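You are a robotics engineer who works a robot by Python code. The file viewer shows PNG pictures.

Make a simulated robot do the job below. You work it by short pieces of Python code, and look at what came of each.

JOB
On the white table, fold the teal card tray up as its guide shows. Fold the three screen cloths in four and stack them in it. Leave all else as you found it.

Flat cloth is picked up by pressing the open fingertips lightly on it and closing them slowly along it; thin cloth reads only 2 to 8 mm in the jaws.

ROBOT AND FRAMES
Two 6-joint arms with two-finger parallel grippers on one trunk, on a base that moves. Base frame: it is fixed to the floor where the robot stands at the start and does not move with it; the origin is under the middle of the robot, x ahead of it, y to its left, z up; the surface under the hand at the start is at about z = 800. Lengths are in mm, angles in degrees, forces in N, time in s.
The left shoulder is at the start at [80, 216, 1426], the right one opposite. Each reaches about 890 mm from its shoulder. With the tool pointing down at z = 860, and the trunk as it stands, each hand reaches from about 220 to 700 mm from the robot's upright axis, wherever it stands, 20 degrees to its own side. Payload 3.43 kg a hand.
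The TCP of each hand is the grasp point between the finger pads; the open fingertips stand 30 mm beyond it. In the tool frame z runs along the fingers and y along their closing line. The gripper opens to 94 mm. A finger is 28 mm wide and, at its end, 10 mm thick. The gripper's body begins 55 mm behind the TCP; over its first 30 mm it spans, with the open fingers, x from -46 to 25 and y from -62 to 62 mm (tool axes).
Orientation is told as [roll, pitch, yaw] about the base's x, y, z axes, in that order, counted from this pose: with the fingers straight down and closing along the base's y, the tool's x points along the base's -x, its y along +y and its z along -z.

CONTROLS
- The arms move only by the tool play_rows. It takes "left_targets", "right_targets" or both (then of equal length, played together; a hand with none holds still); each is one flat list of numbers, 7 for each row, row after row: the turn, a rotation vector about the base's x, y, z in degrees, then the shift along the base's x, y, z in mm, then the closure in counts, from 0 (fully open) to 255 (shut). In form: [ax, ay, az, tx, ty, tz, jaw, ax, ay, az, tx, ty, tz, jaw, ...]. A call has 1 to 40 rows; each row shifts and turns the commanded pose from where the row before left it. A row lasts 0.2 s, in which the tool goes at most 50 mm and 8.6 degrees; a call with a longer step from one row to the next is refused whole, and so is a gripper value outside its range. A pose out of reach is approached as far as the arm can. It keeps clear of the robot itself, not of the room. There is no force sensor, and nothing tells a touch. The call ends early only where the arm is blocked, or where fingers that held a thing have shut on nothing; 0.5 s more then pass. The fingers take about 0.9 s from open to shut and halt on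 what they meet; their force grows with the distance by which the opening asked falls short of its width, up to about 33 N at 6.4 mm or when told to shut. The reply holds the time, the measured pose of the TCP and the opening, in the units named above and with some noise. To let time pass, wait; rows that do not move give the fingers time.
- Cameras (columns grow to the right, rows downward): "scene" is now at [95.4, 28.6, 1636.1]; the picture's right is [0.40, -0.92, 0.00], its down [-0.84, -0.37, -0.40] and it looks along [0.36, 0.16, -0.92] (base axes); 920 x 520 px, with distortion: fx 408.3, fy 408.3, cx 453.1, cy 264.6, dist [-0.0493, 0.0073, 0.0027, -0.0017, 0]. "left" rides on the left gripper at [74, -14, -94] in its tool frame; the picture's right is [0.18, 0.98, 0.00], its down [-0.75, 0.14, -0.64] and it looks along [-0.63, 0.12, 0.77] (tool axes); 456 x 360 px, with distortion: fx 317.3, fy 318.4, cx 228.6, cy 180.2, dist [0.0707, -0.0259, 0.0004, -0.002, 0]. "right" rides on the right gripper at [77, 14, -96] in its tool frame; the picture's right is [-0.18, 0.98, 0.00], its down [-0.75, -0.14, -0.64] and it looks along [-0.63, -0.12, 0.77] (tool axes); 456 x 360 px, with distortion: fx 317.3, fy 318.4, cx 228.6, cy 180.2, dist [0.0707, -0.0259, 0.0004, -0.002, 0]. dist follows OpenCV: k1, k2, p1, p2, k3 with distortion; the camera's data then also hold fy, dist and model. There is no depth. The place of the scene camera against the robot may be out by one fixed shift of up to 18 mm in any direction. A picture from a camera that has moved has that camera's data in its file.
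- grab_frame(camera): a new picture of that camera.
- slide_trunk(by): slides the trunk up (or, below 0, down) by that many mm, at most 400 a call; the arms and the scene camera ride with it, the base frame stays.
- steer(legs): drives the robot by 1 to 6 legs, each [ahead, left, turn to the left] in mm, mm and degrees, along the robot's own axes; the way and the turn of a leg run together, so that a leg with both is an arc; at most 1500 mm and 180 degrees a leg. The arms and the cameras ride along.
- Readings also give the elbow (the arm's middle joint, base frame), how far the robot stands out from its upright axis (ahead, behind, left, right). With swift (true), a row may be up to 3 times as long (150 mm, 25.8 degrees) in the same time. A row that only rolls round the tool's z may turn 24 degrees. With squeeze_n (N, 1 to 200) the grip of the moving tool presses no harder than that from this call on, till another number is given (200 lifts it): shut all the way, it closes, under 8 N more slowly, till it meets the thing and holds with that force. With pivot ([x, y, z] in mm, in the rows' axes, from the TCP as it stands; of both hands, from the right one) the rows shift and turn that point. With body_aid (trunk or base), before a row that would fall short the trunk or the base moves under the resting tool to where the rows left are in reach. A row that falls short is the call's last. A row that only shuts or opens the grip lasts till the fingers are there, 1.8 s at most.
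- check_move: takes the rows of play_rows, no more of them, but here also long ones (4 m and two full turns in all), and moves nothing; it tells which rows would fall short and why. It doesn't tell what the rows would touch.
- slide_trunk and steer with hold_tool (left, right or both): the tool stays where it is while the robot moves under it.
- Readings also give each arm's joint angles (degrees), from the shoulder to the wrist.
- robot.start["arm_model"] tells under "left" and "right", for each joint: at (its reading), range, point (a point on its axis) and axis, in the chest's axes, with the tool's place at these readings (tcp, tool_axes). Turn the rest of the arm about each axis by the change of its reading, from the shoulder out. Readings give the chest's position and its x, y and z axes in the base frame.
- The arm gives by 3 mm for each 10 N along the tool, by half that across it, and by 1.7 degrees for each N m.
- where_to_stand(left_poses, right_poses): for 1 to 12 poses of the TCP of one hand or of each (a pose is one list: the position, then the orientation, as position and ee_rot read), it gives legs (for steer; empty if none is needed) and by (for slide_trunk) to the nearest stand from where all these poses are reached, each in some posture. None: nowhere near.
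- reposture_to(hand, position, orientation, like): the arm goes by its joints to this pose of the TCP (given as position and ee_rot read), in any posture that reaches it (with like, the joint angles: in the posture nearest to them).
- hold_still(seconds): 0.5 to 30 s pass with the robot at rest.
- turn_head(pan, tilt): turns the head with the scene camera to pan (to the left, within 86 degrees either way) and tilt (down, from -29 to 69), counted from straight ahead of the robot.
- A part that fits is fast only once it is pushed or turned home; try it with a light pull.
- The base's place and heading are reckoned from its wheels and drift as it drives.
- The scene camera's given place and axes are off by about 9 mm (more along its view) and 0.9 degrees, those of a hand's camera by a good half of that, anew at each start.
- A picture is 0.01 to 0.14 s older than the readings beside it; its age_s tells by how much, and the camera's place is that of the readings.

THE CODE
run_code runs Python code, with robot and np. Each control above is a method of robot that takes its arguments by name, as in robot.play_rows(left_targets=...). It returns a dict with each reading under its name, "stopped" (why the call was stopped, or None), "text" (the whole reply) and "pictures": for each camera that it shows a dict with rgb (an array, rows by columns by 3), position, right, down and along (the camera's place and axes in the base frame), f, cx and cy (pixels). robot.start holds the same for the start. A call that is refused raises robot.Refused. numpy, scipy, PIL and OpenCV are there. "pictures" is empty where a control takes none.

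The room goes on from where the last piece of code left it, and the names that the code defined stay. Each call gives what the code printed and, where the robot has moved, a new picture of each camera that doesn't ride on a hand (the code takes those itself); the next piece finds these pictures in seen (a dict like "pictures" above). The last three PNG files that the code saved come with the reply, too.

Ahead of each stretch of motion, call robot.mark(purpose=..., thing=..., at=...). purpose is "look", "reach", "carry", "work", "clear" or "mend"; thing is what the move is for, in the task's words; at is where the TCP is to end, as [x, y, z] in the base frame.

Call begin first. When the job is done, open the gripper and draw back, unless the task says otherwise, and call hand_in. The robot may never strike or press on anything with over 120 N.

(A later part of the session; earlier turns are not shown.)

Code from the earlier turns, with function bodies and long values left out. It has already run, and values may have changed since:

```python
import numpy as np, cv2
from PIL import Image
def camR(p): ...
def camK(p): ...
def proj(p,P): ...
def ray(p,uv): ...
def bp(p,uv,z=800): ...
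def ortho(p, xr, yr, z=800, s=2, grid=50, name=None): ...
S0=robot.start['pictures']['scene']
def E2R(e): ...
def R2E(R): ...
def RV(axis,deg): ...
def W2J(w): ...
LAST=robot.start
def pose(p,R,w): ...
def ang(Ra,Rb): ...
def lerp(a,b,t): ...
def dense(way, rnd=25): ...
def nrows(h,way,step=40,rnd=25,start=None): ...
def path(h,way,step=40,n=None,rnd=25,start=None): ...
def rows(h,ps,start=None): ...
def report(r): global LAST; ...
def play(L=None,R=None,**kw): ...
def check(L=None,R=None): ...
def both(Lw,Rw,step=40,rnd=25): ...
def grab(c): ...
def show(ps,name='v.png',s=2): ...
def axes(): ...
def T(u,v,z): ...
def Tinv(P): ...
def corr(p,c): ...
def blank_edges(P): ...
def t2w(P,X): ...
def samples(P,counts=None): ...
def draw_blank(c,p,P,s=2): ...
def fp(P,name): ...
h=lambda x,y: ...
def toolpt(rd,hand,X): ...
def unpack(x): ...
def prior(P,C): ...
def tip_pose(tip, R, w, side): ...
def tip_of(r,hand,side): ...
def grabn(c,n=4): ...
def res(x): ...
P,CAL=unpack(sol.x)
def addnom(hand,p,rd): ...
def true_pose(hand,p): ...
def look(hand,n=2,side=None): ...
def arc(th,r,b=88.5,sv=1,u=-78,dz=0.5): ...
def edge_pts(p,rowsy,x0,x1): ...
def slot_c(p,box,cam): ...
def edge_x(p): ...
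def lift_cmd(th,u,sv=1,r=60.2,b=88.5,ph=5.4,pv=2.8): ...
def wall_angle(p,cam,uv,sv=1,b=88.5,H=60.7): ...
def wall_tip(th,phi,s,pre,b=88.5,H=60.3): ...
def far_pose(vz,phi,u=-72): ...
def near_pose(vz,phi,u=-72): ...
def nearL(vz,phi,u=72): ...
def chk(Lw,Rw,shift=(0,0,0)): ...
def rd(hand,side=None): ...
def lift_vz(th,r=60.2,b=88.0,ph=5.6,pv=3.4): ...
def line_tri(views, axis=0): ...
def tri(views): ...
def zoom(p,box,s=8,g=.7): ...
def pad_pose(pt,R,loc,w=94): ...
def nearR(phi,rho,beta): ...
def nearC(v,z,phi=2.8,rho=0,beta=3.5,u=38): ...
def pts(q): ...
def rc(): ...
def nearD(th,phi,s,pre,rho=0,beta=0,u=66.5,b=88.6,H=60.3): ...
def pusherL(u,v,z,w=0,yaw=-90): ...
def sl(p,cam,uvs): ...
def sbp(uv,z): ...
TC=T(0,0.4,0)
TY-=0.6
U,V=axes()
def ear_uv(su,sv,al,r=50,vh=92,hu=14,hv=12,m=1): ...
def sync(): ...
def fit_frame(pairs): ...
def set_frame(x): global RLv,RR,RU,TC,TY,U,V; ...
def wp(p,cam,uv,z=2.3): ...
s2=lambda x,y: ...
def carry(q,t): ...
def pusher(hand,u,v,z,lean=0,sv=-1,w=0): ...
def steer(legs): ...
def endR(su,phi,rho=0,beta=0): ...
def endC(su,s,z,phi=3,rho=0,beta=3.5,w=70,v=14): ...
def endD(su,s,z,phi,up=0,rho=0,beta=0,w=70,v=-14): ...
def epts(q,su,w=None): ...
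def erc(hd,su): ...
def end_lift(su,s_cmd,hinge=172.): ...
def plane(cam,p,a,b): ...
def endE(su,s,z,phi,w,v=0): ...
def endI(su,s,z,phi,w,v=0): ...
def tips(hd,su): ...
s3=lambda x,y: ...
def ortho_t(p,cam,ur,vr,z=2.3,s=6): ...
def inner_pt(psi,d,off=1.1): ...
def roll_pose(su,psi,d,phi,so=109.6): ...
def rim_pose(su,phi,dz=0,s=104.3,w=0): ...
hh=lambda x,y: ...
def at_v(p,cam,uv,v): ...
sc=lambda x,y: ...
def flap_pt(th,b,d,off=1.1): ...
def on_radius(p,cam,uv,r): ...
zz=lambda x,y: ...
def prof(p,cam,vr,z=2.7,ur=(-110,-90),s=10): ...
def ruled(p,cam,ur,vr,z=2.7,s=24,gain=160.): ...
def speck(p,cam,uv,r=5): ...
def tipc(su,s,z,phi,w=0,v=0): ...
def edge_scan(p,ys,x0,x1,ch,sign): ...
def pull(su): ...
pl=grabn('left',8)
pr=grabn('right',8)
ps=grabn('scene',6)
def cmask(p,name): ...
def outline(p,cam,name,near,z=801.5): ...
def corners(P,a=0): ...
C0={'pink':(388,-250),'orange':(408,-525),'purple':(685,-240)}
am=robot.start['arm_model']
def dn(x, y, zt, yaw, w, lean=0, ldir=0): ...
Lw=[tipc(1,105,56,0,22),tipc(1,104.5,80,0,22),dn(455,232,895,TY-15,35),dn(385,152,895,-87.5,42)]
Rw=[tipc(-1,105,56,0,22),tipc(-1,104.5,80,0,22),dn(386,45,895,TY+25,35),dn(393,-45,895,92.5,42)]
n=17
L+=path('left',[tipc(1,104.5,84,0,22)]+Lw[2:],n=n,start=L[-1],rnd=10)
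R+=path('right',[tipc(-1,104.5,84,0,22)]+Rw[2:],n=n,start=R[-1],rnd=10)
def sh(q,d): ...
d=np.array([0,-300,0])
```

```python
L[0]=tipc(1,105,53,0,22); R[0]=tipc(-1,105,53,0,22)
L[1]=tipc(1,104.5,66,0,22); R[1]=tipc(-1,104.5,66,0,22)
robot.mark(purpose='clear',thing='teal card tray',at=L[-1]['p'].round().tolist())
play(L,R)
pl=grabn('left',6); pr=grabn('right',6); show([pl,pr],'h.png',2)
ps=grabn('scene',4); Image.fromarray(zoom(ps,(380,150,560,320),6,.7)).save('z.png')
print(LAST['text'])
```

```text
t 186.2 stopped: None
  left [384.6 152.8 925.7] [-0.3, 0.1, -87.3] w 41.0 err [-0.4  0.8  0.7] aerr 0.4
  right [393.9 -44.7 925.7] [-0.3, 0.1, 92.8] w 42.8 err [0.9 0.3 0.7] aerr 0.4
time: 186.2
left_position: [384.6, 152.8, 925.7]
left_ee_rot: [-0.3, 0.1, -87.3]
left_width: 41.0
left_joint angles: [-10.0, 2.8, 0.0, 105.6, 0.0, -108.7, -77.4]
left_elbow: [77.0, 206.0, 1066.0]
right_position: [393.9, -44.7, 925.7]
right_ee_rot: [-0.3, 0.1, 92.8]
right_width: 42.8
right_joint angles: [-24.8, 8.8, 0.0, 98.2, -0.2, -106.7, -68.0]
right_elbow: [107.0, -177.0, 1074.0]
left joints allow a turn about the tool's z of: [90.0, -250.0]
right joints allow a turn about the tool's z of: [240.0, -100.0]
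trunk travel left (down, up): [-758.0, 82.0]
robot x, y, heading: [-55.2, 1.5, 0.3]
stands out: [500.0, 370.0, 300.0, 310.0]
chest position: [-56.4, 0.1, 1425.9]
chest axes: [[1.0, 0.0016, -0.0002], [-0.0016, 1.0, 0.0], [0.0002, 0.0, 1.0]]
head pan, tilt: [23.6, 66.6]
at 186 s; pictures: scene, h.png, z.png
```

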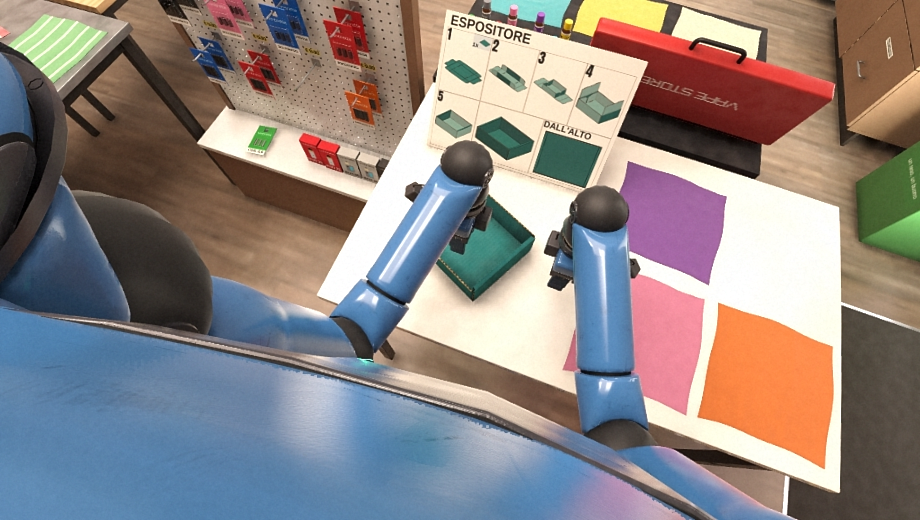

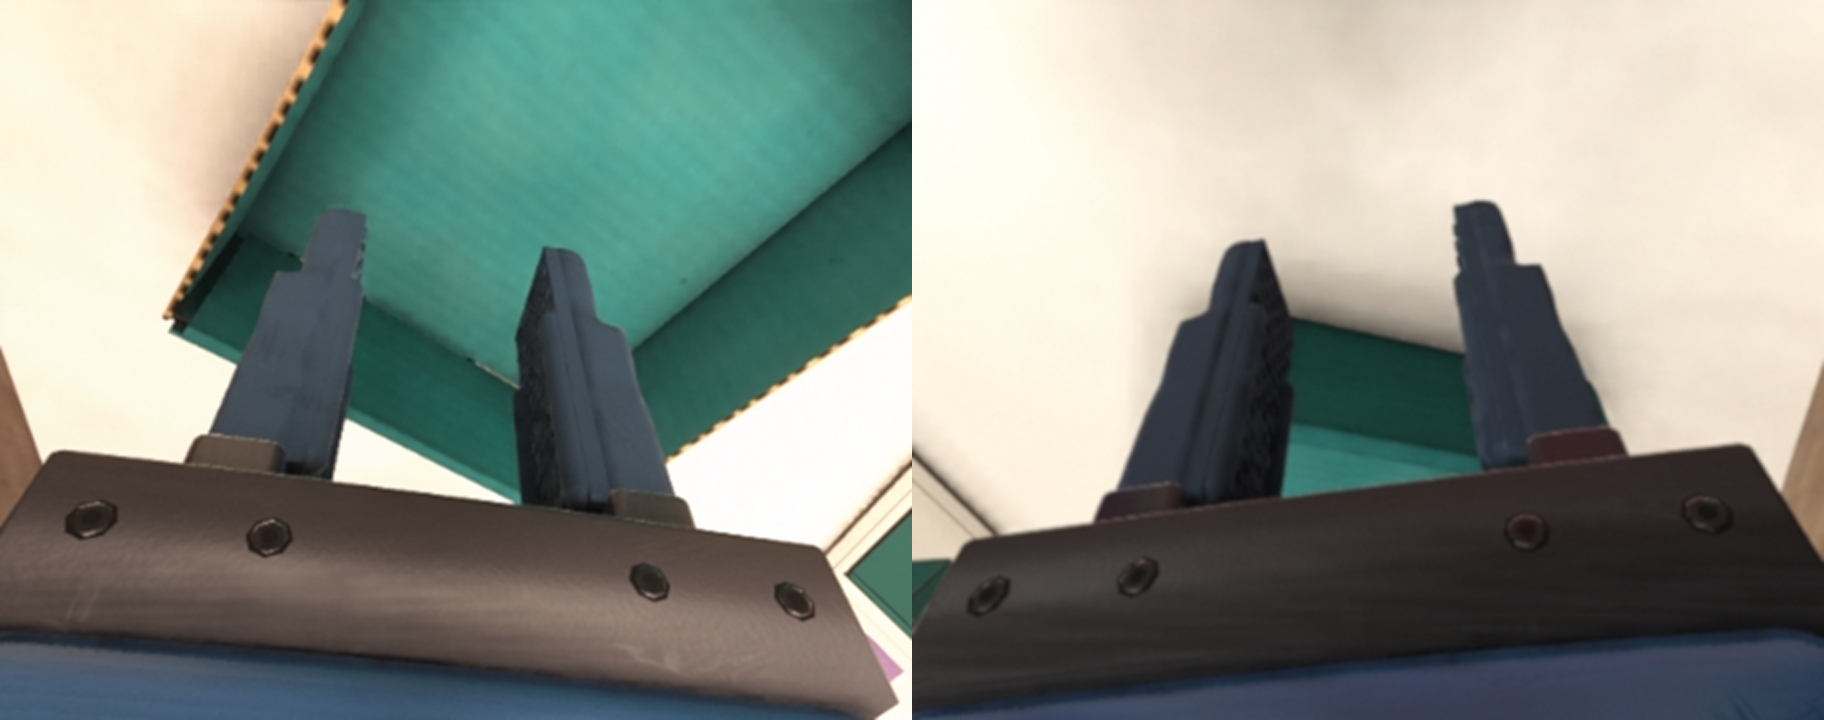

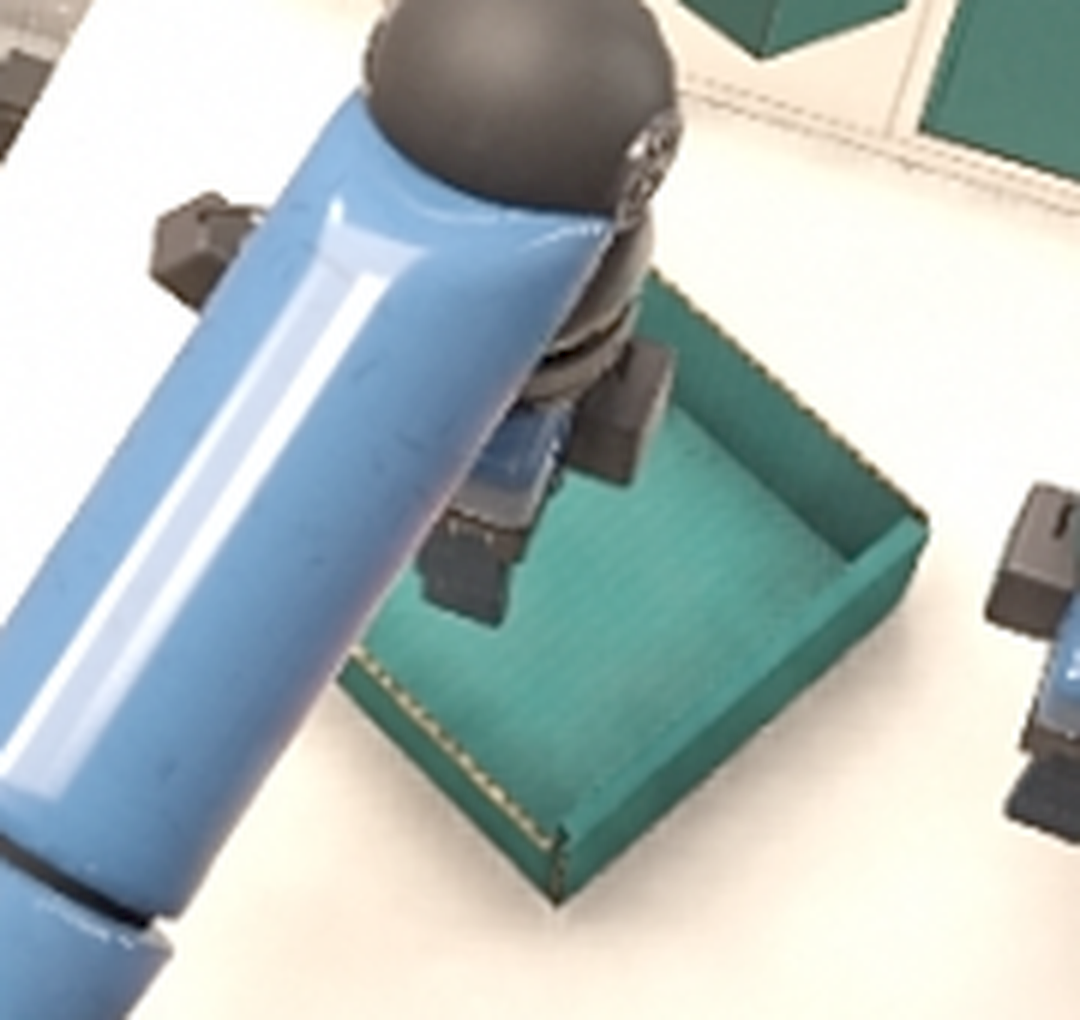

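```python
print('near top',np.round(Tinv(wp(pl,'left',h(337,0),62.7)),1),np.round(Tinv(wp(pl,'left',h(170,315),62.7)),1))
print('far top',np.round(Tinv(wp(pl,'left',h(908,300),62.7)),1),np.round(Tinv(wp(pl,'left',h(672,458),62.7)),1))
print('far base',sl(pl,'left',[h(910,125),h(635,350)]),'near base',sl(pl,'left',[h(345,35),h(243,232)]),speck(pl,'left',h(683,282)))
Image.fromarray(zoom(pl,(70,100,280,220),7,.6)).save('z.png')
KP=corners(outline(ps,'scene','pink',C0['pink'])); print(KP.round(1))
PS_before=ps
robot.mark(purpose='reach',thing='pink screen cloth',at=[385,-148,925])
r=steer([[0,-300,0]])
pl=grabn('left',3); pr=grabn('right',3); show([pl,pr],'h.png',2); ps=grabn('scene',4)
o=ortho(corr(ps,CAL['scene']),(150,900),(-720,450),801,1.4,50,'o.png')
```

```text
near top [  3.5 -91.8  62.7] [-107.4  -88.9   62.7]
far top [39.6 91.1 62.7] [-53.3  91.9  62.7]
far base [[75.1, 85.6], [-51.0, 86.5]] near base [[-19.3, -86.2], [-105.8, -82.0]] [-13.2  74.    2.7]
[[ 269.6 -291.6]
 [ 514.3 -212.7]
 [ 520.2 -363.9]
 [ 270.6 -377.4]]
t 188.6 stopped: None
  left [ 385.7 -143.6  925.1] [-0.3, -0.1, -87.9] w 41.0 err [-0.4  0.8  0.7] aerr 0.4
  right [ 394.3 -341.4  925.6] [-0.3, 0.2, 92.6] w 42.8 err [0.9 0.3 0.7] aerr 0.4
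[-53.7, -296.2, -0.2]
at 189 s; pictures: scene, z.png, h.png, o.png
```

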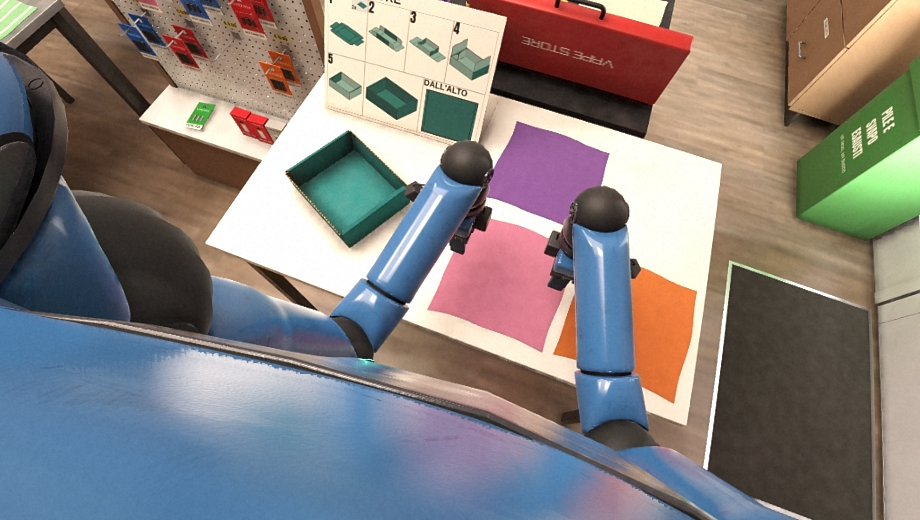

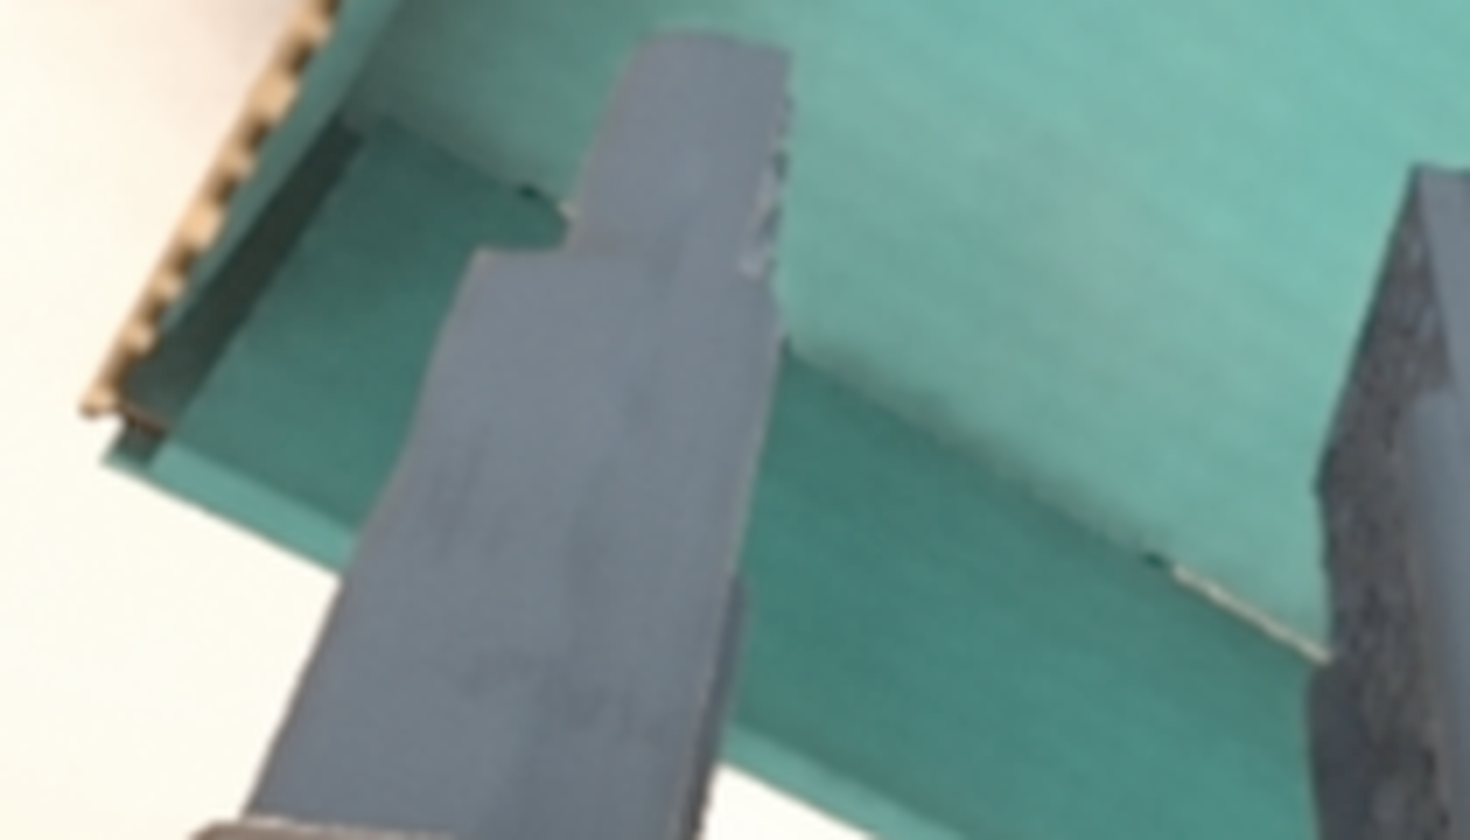

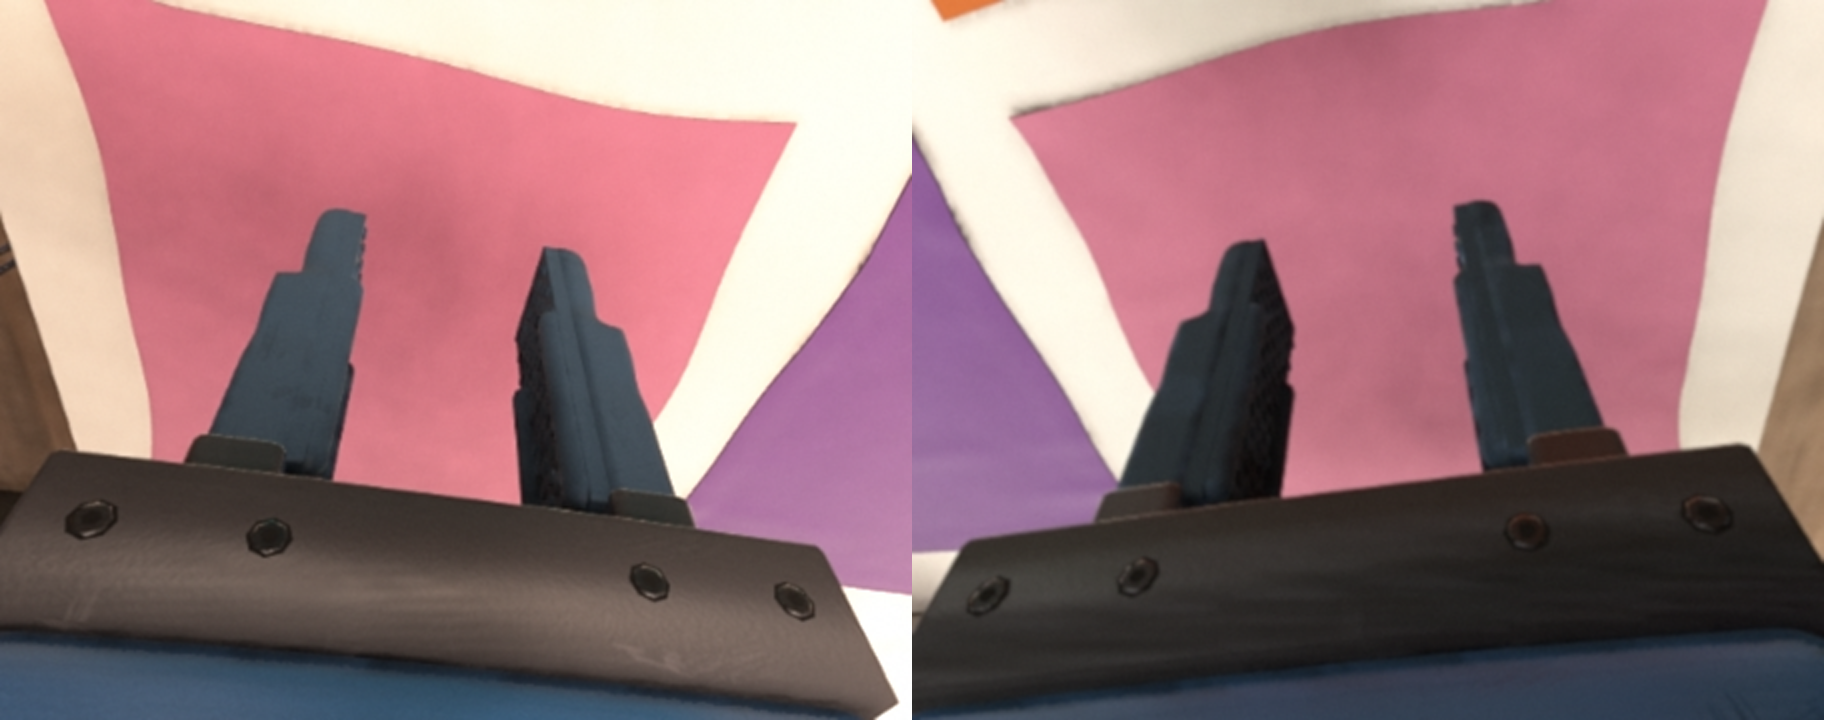

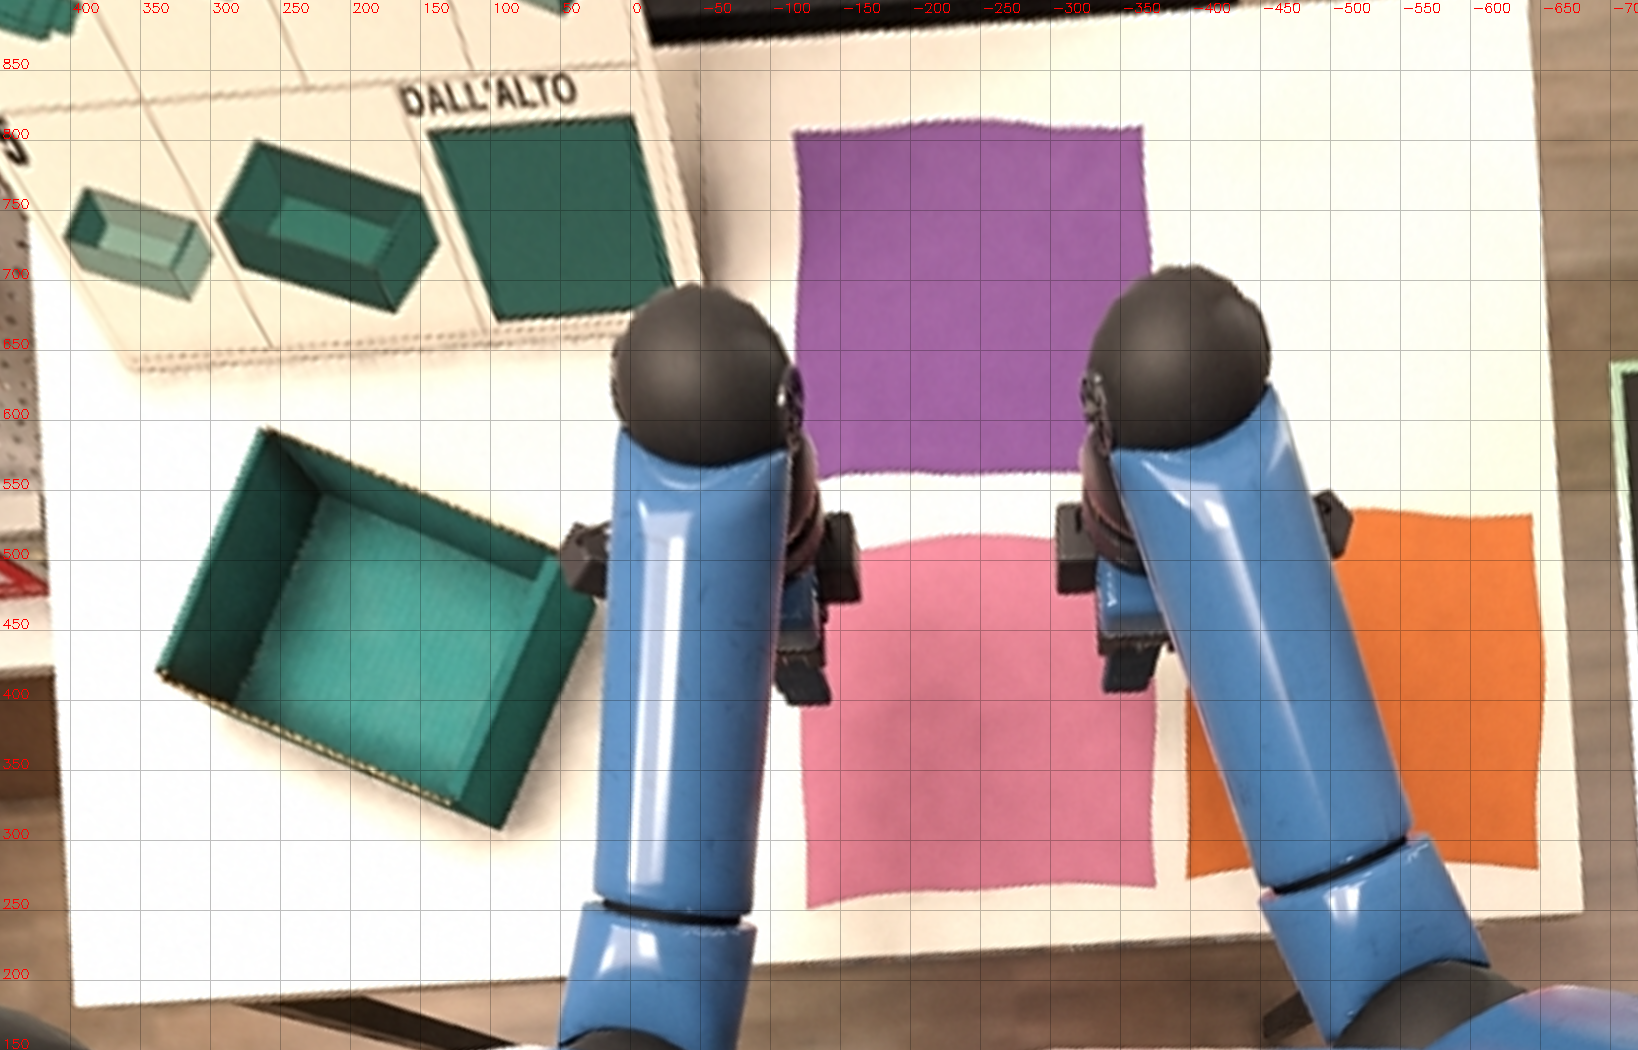

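```python
def omask(p,cam,name,xr,yr,z=801.5):
    o=ortho(corr(p,CAL[cam]),xr,yr,z,2,0); return o,cmask({'rgb':o},name)
def extent_x(p,cam,name,y,xr,z=801.5):
    o,m=omask(p,cam,name,xr,(y-1,y+1),z); i=np.where(m[:,1])[0]; return round(xr[1]-i[-1]/2-.25,1),round(xr[1]-i[0]/2+.25,1)
def extent_y(p,cam,name,x,yr,z=801.5):
    o,m=omask(p,cam,name,(x-1,x+1),yr,z); i=np.where(m[1])[0]; return round(yr[1]-i[-1]/2-.25,1),round(yr[1]-i[0]/2+.25,1)
for y in(-130,-145,-170,-200,-250): print(y,extent_x(pl,'left','pink',y,(230,545)),extent_x(ps,'scene','pink',y,(230,545)))
for y in(-250,-300,-330,-345,-360): print(y,extent_x(pr,'right','pink',y,(230,545)),extent_x(ps,'scene','pink',y,(230,545)))
print(extent_y(pl,'left','pink',383,(-200,-90)),extent_y(pr,'right','pink',393,(-392,-300)))
Image.fromarray(np.hstack([ortho(corr(pl,CAL['left']),(220,560),(-330,-80),801.5,2.5,50),ortho(corr(pr,CAL['right']),(220,560),(-420,-170),801.5,2.5,50)])).save('o.png')
```

```text
-130 (np.float64(275.8), np.float64(502.8)) (np.float64(251.8), np.float64(545.2))
-145 (np.float64(254.2), np.float64(503.8)) (np.float64(255.2), np.float64(469.8))
-170 (np.float64(260.2), np.float64(506.8)) (np.float64(260.2), np.float64(507.8))
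-200 (np.float64(262.8), np.float64(511.8)) (np.float64(263.2), np.float64(513.2))
-250 (np.float64(264.8), np.float64(516.8)) (np.float64(264.2), np.float64(518.8))
-250 (np.float64(265.8), np.float64(517.2)) (np.float64(264.2), np.float64(518.8))
-300 (np.float64(269.8), np.float64(514.2)) (np.float64(268.2), np.float64(514.8))
-330 (np.float64(269.8), np.float64(515.2)) (np.float64(268.8), np.float64(545.2))
-345 (np.float64(269.2), np.float64(516.2)) (np.float64(267.8), np.float64(527.8))
-360 (np.float64(267.8), np.float64(518.8)) (np.float64(267.2), np.float64(406.2))
(np.float64(-199.8), np.float64(-123.2)) (np.float64(-375.2), np.float64(-299.8))
at 189 s; pictures: o.png
```

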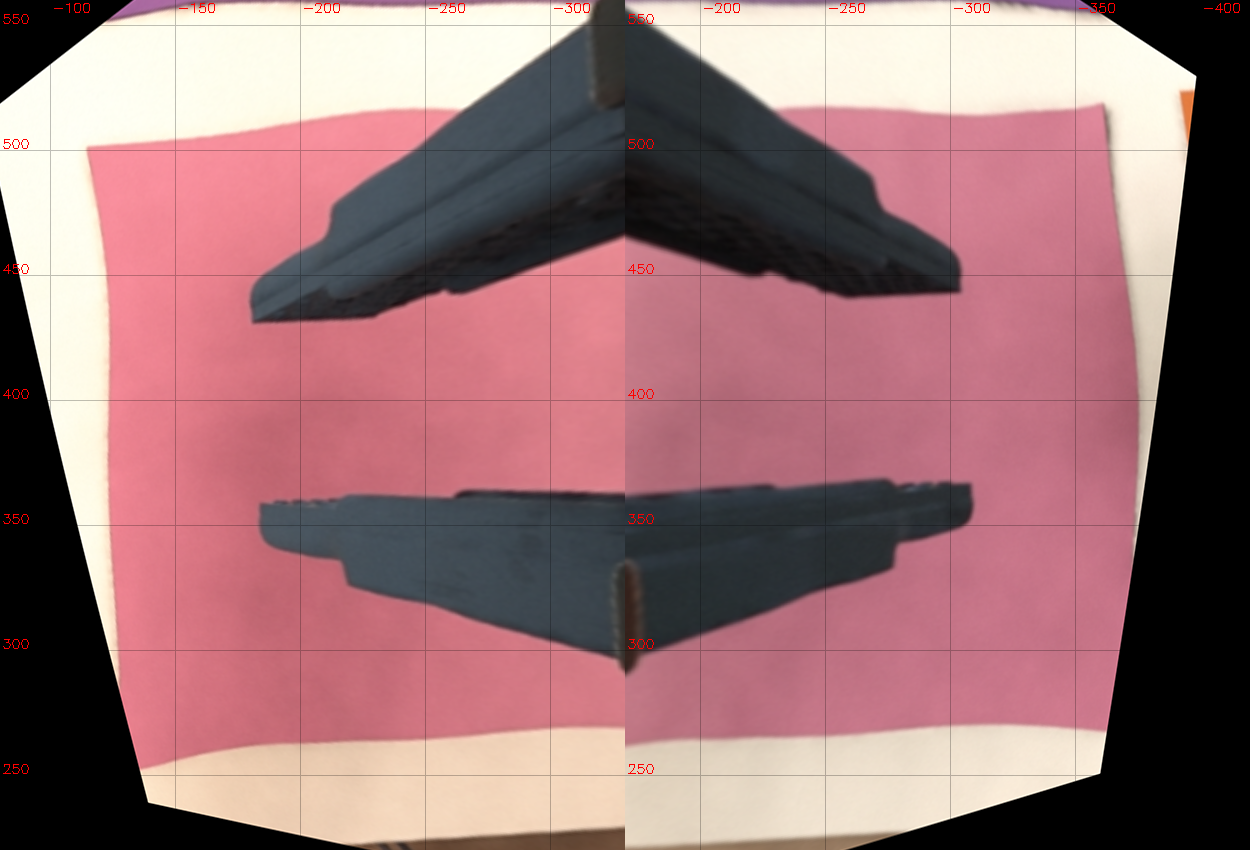

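```python
gL=np.array([381.,-158.8]); gR=np.array([391.8,-340.3]); ya=3.5
Lw=[dn(*gL,830,-90+ya,42),dn(*gL,808,-90+ya,42)]; Rw=[dn(*gR,830,90+ya,42),dn(*gR,808,90+ya,42)]
L,R=both(Lw,Rw,step=32)
L+=[dn(*gL,802,-90+ya,42),dn(*gL,799.5,-90+ya,42)]; R+=[dn(*gR,802,90+ya,42),dn(*gR,799.5,90+ya,42)]
robot.mark(purpose='reach',thing='pink screen cloth',at=L[-1]['p'].round().tolist())
play(L,R)
pl=grabn('left',2); pr=grabn('right',2); show([pl,pr],'h.png',2)
```

```text
t 190.4 stopped: None
  left [ 380.4 -159.9  831.3] [-0.3, 0.0, -86.4] w 41.0 err [-0.6 -1.1  1.8] aerr 0.3
  right [ 392.7 -341.7  831.6] [-0.3, 0.0, 93.9] w 38.9 err [ 0.9 -1.4  2.1] aerr 0.5
at 190 s; pictures: scene, h.png
```

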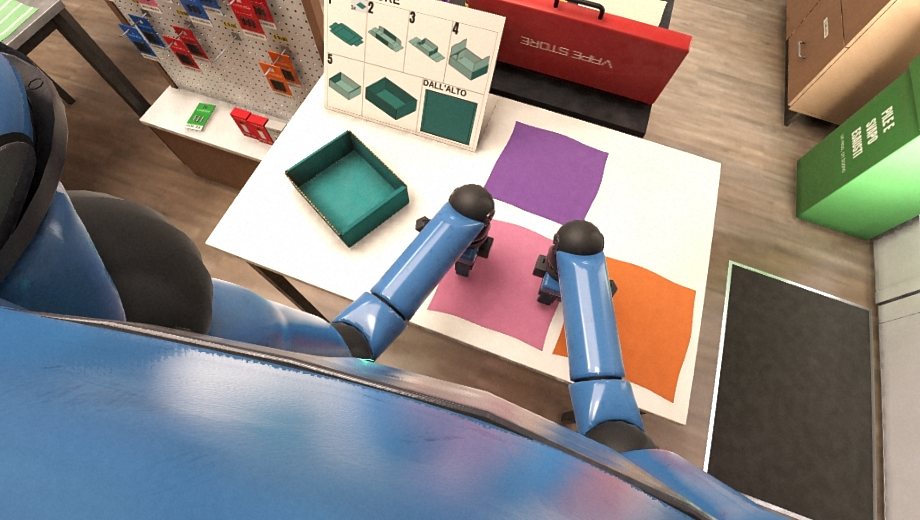

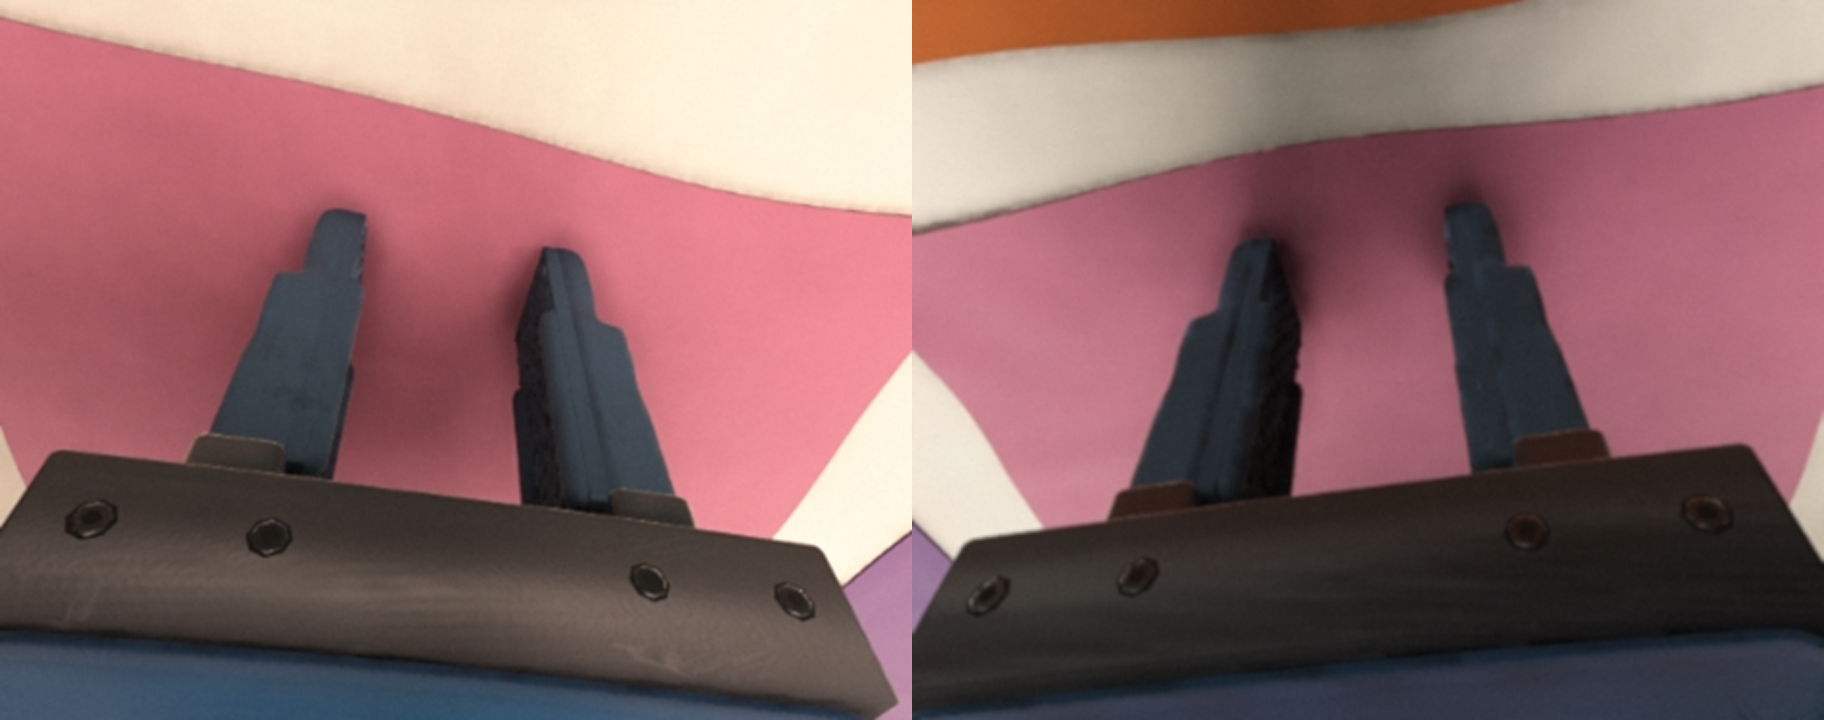

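```python
ws=[35,29,23,17,11,5,0,0]
L=[dn(*gL,799.3,-90+ya,w) for w in ws]; R=[dn(*gR,799.3,90+ya,w) for w in ws]
robot.mark(purpose='work',thing='pink screen cloth',at=L[-1]['p'].round().tolist())
play(L,R,squeeze_n=20)
pl=grabn('left',2); pr=grabn('right',2); show([pl,pr],'h.png',2)
ps=grabn('scene',2); Image.fromarray(zoom(ps,(400,180,640,380),5,1)).save('z.png')
```

```text
t 194.3 stopped: None
  left [ 380.4 -160.4  831.3] [-0.1, 0.0, -86.3] w 2.2 err [-0.6 -1.6  2. ] aerr 0.2
  right [ 392.7 -341.4  831.8] [-0.4, -0.2, 94.0] w 2.9 err [ 0.9 -1.1  2.5] aerr 0.7
at 194 s; pictures: scene, h.png, z.png
```

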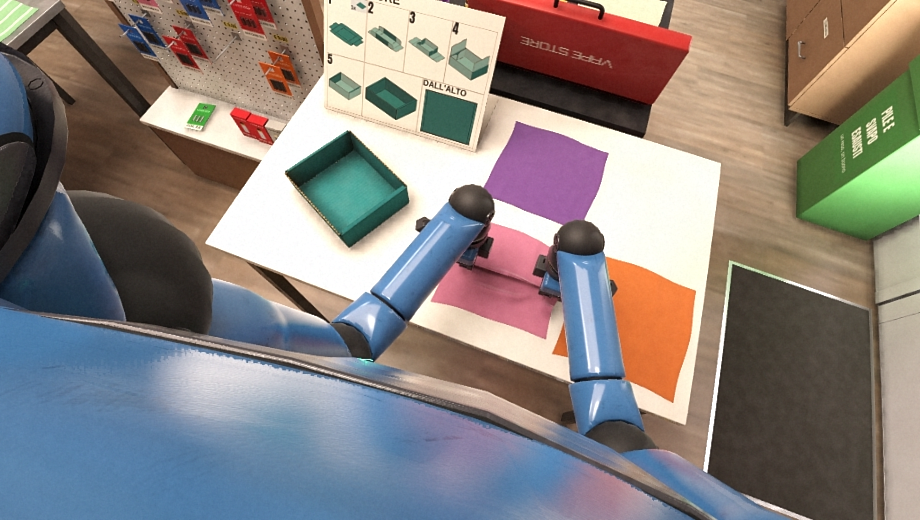

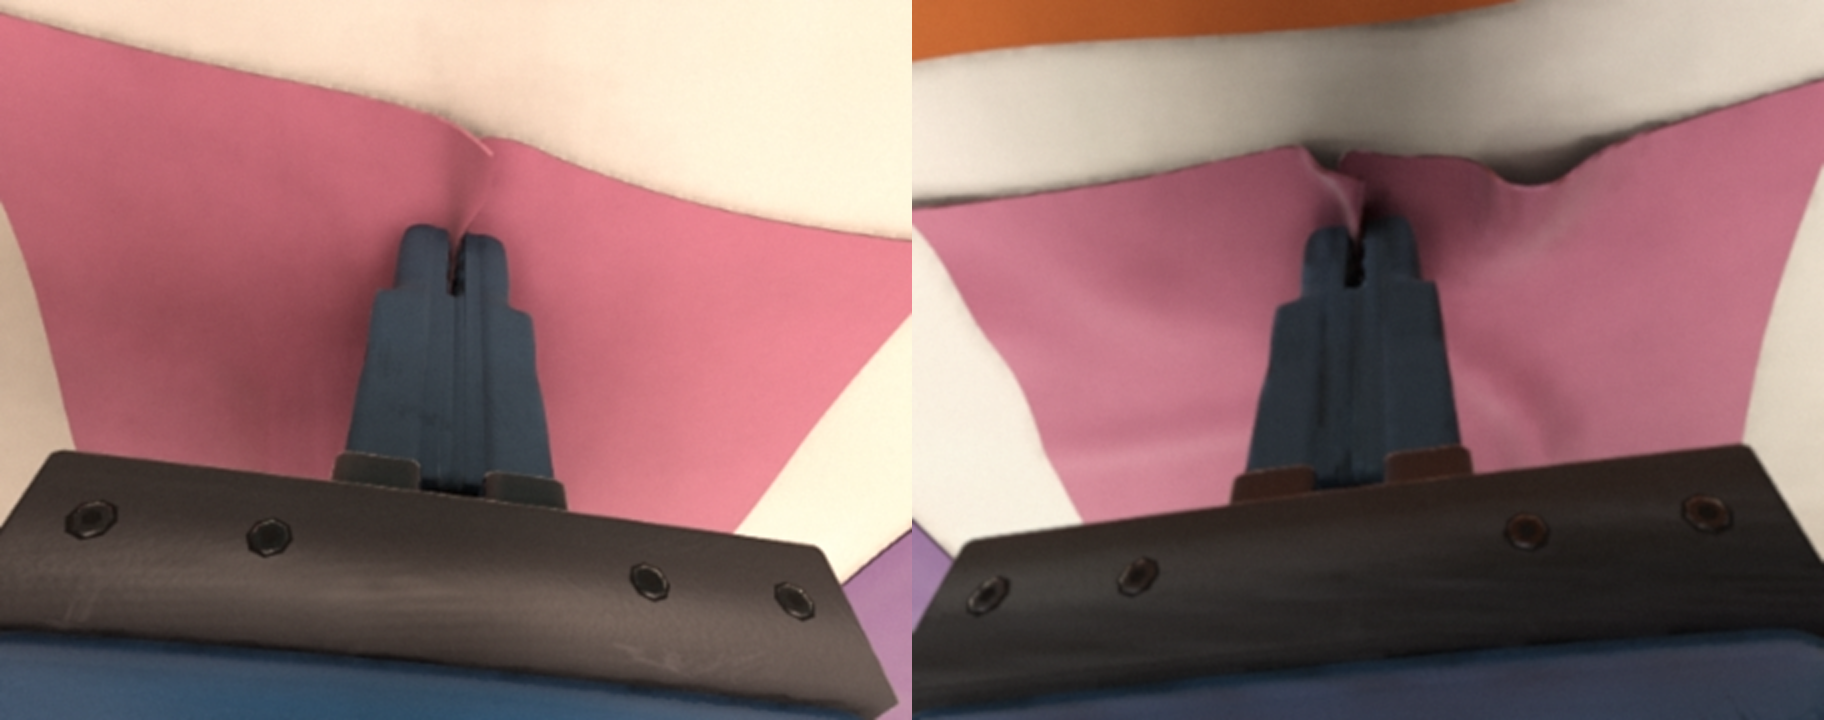

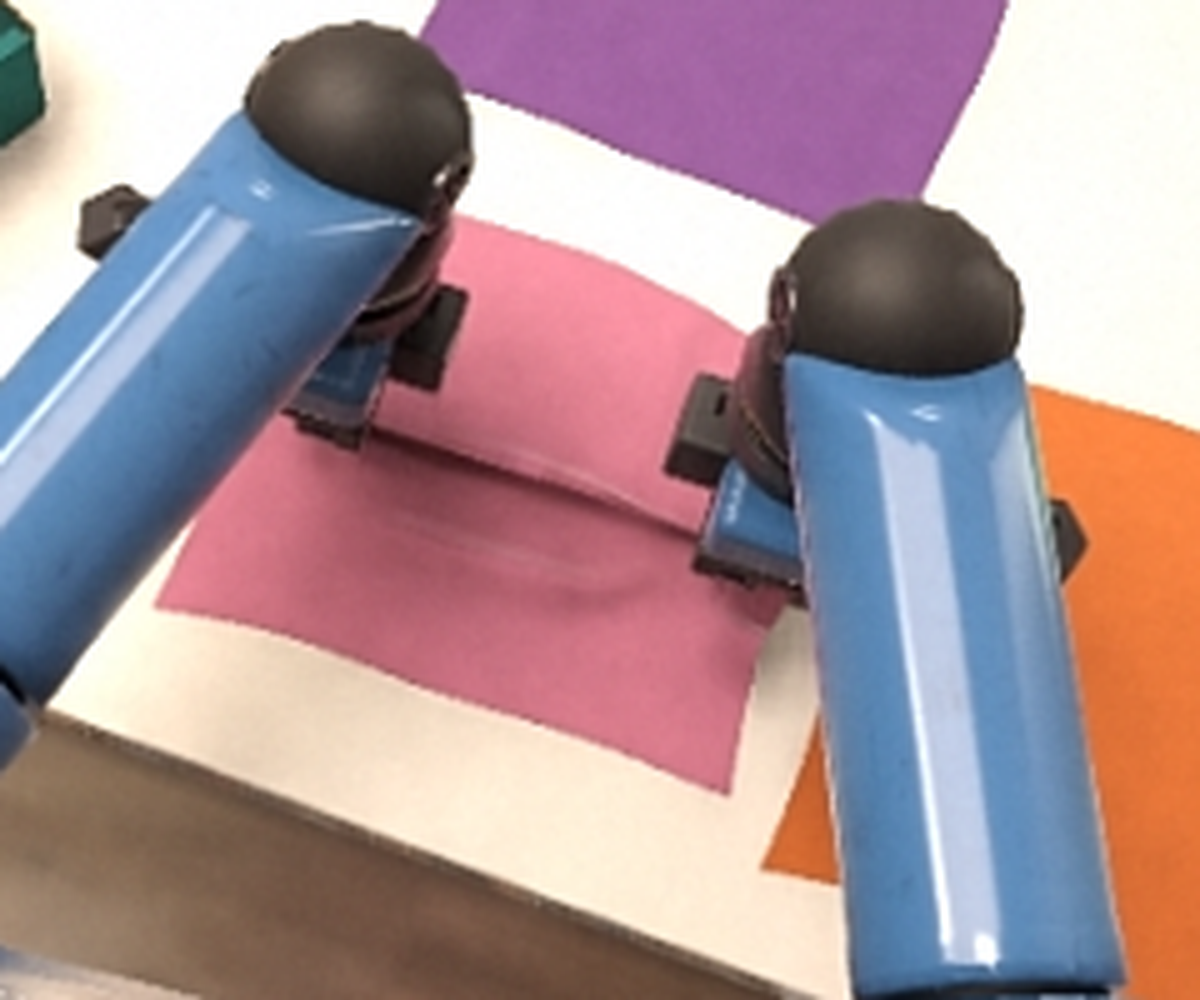

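```python
print('L',extent_x(pl,'left','pink',-170,(230,545)),extent_x(ps,'scene','pink',-170,(230,545)),'mid',extent_x(ps,'scene','pink',-250,(230,545)),'R',extent_x(pr,'right','pink',-330,(230,545)),extent_x(ps,'scene','pink',-330,(230,400)))
e=np.array([np.cos(np.radians(ya)),np.sin(np.radians(ya))])
def pair(d,zt,w=0,lean=0,sp=0,off=(0,0)):
    n=np.array([-e[1],e[0]]); o=np.array(off)
    return dn(*(gL+d*e+sp*n+o),zt,-90+ya,w,lean,180+ya),dn(*(gR+d*e-sp*n+o),zt,90+ya,w,lean,180+ya)
W=[pair(*a) for a in((0,815),(25,862),(65,905),(100,922),(108,924))]
L,R=both([a for a,b in W],[b for a,b in W],step=24,rnd=20)
robot.mark(purpose='work',thing='pink screen cloth, first fold',at=L[-1]['p'].round().tolist())
play(L,R)
pl=grabn('left',2); pr=grabn('right',2); show([pl,pr],'h.png',2)
ps=grabn('scene',2); Image.fromarray(zoom(ps,(420,120,660,320),5,1)).save('z.png')
```

```text
L (np.float64(279.2), np.float64(496.8)) (np.float64(279.8), np.float64(497.8)) mid (np.float64(285.2), np.float64(504.8)) R (np.float64(294.2), np.float64(494.8)) (np.float64(293.2), np.float64(390.8))
t 196.6 stopped: None
  left [ 488.7 -153.5  955.1] [-0.1, 0.0, -86.3] w 2.2 err [-0.1 -1.3  1.1] aerr 0.2
  right [ 501.  -335.9  954. ] [-0.1, -0.2, 94.0] w 2.9 err [ 1.4 -2.2  0. ] aerr 0.5
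at 198 s; pictures: scene, h.png, z.png
```

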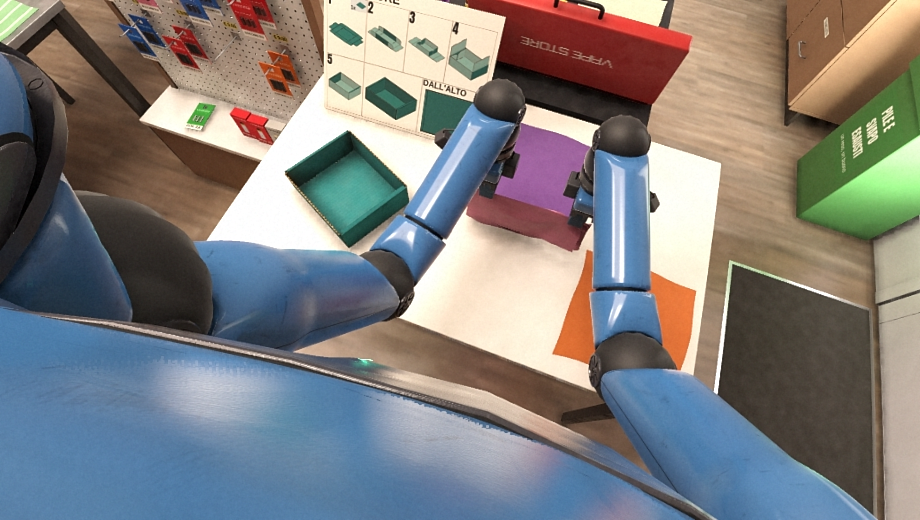

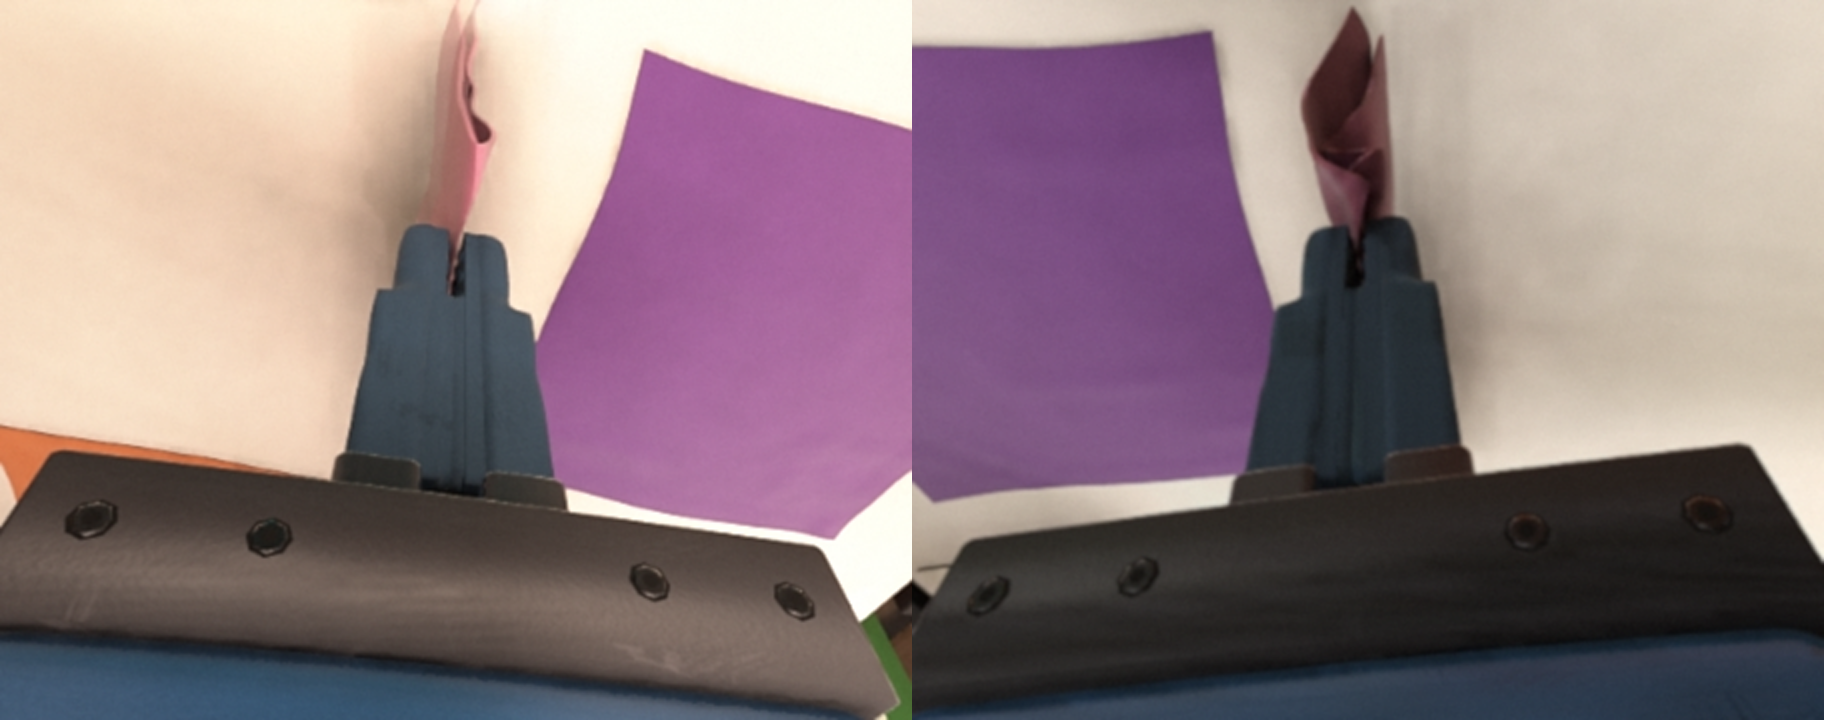

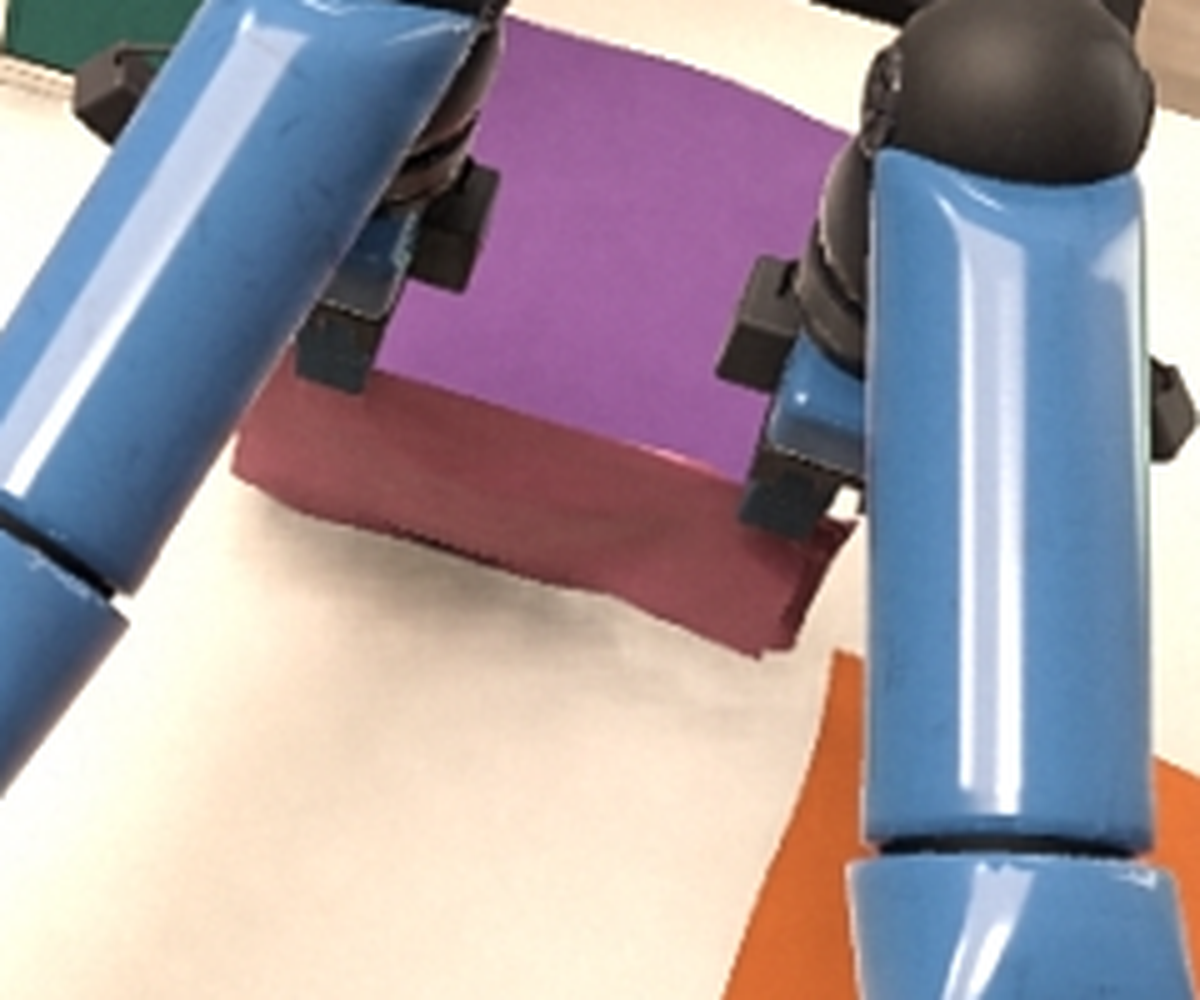

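```python
W=[pair(*a) for a in((92,912,0,2),(40,862,0,14),(-6,818,0,26),(-18,812,0,28))]
L,R=both([a for a,b in W],[b for a,b in W],step=18,rnd=12)
rel=[pair(-18,812,18,28)]+[pair(*a) for a in((-30,812,18,28),(-42,814,18,26),(-46,835,18,20))]
print(len(L)); check(L+[a for a,b in rel],R+[b for a,b in rel])
robot.mark(purpose='work',thing='pink screen cloth, first fold',at=L[-1]['p'].round().tolist())
play(L,R)
pl=grabn('left',2); pr=grabn('right',2); show([pl,pr],'h.png',2)
ps=grabn('scene',2); Image.fromarray(zoom(ps,(400,160,640,360),5,1)).save('z.png')
```

```text
12
every row is in reach
t 200.8 stopped: None
  left [ 348.3 -162.7  839.2] [27.7, 0.1, -86.2] w 2.2 err [-0.7 -1.9  0.7] aerr 0.4
  right [ 360.9 -344.4  839.2] [-28.2, 0.0, 93.9] w 2.9 err [ 1.1 -2.1  0.7] aerr 0.4
at 201 s; pictures: scene, h.png, z.png
```

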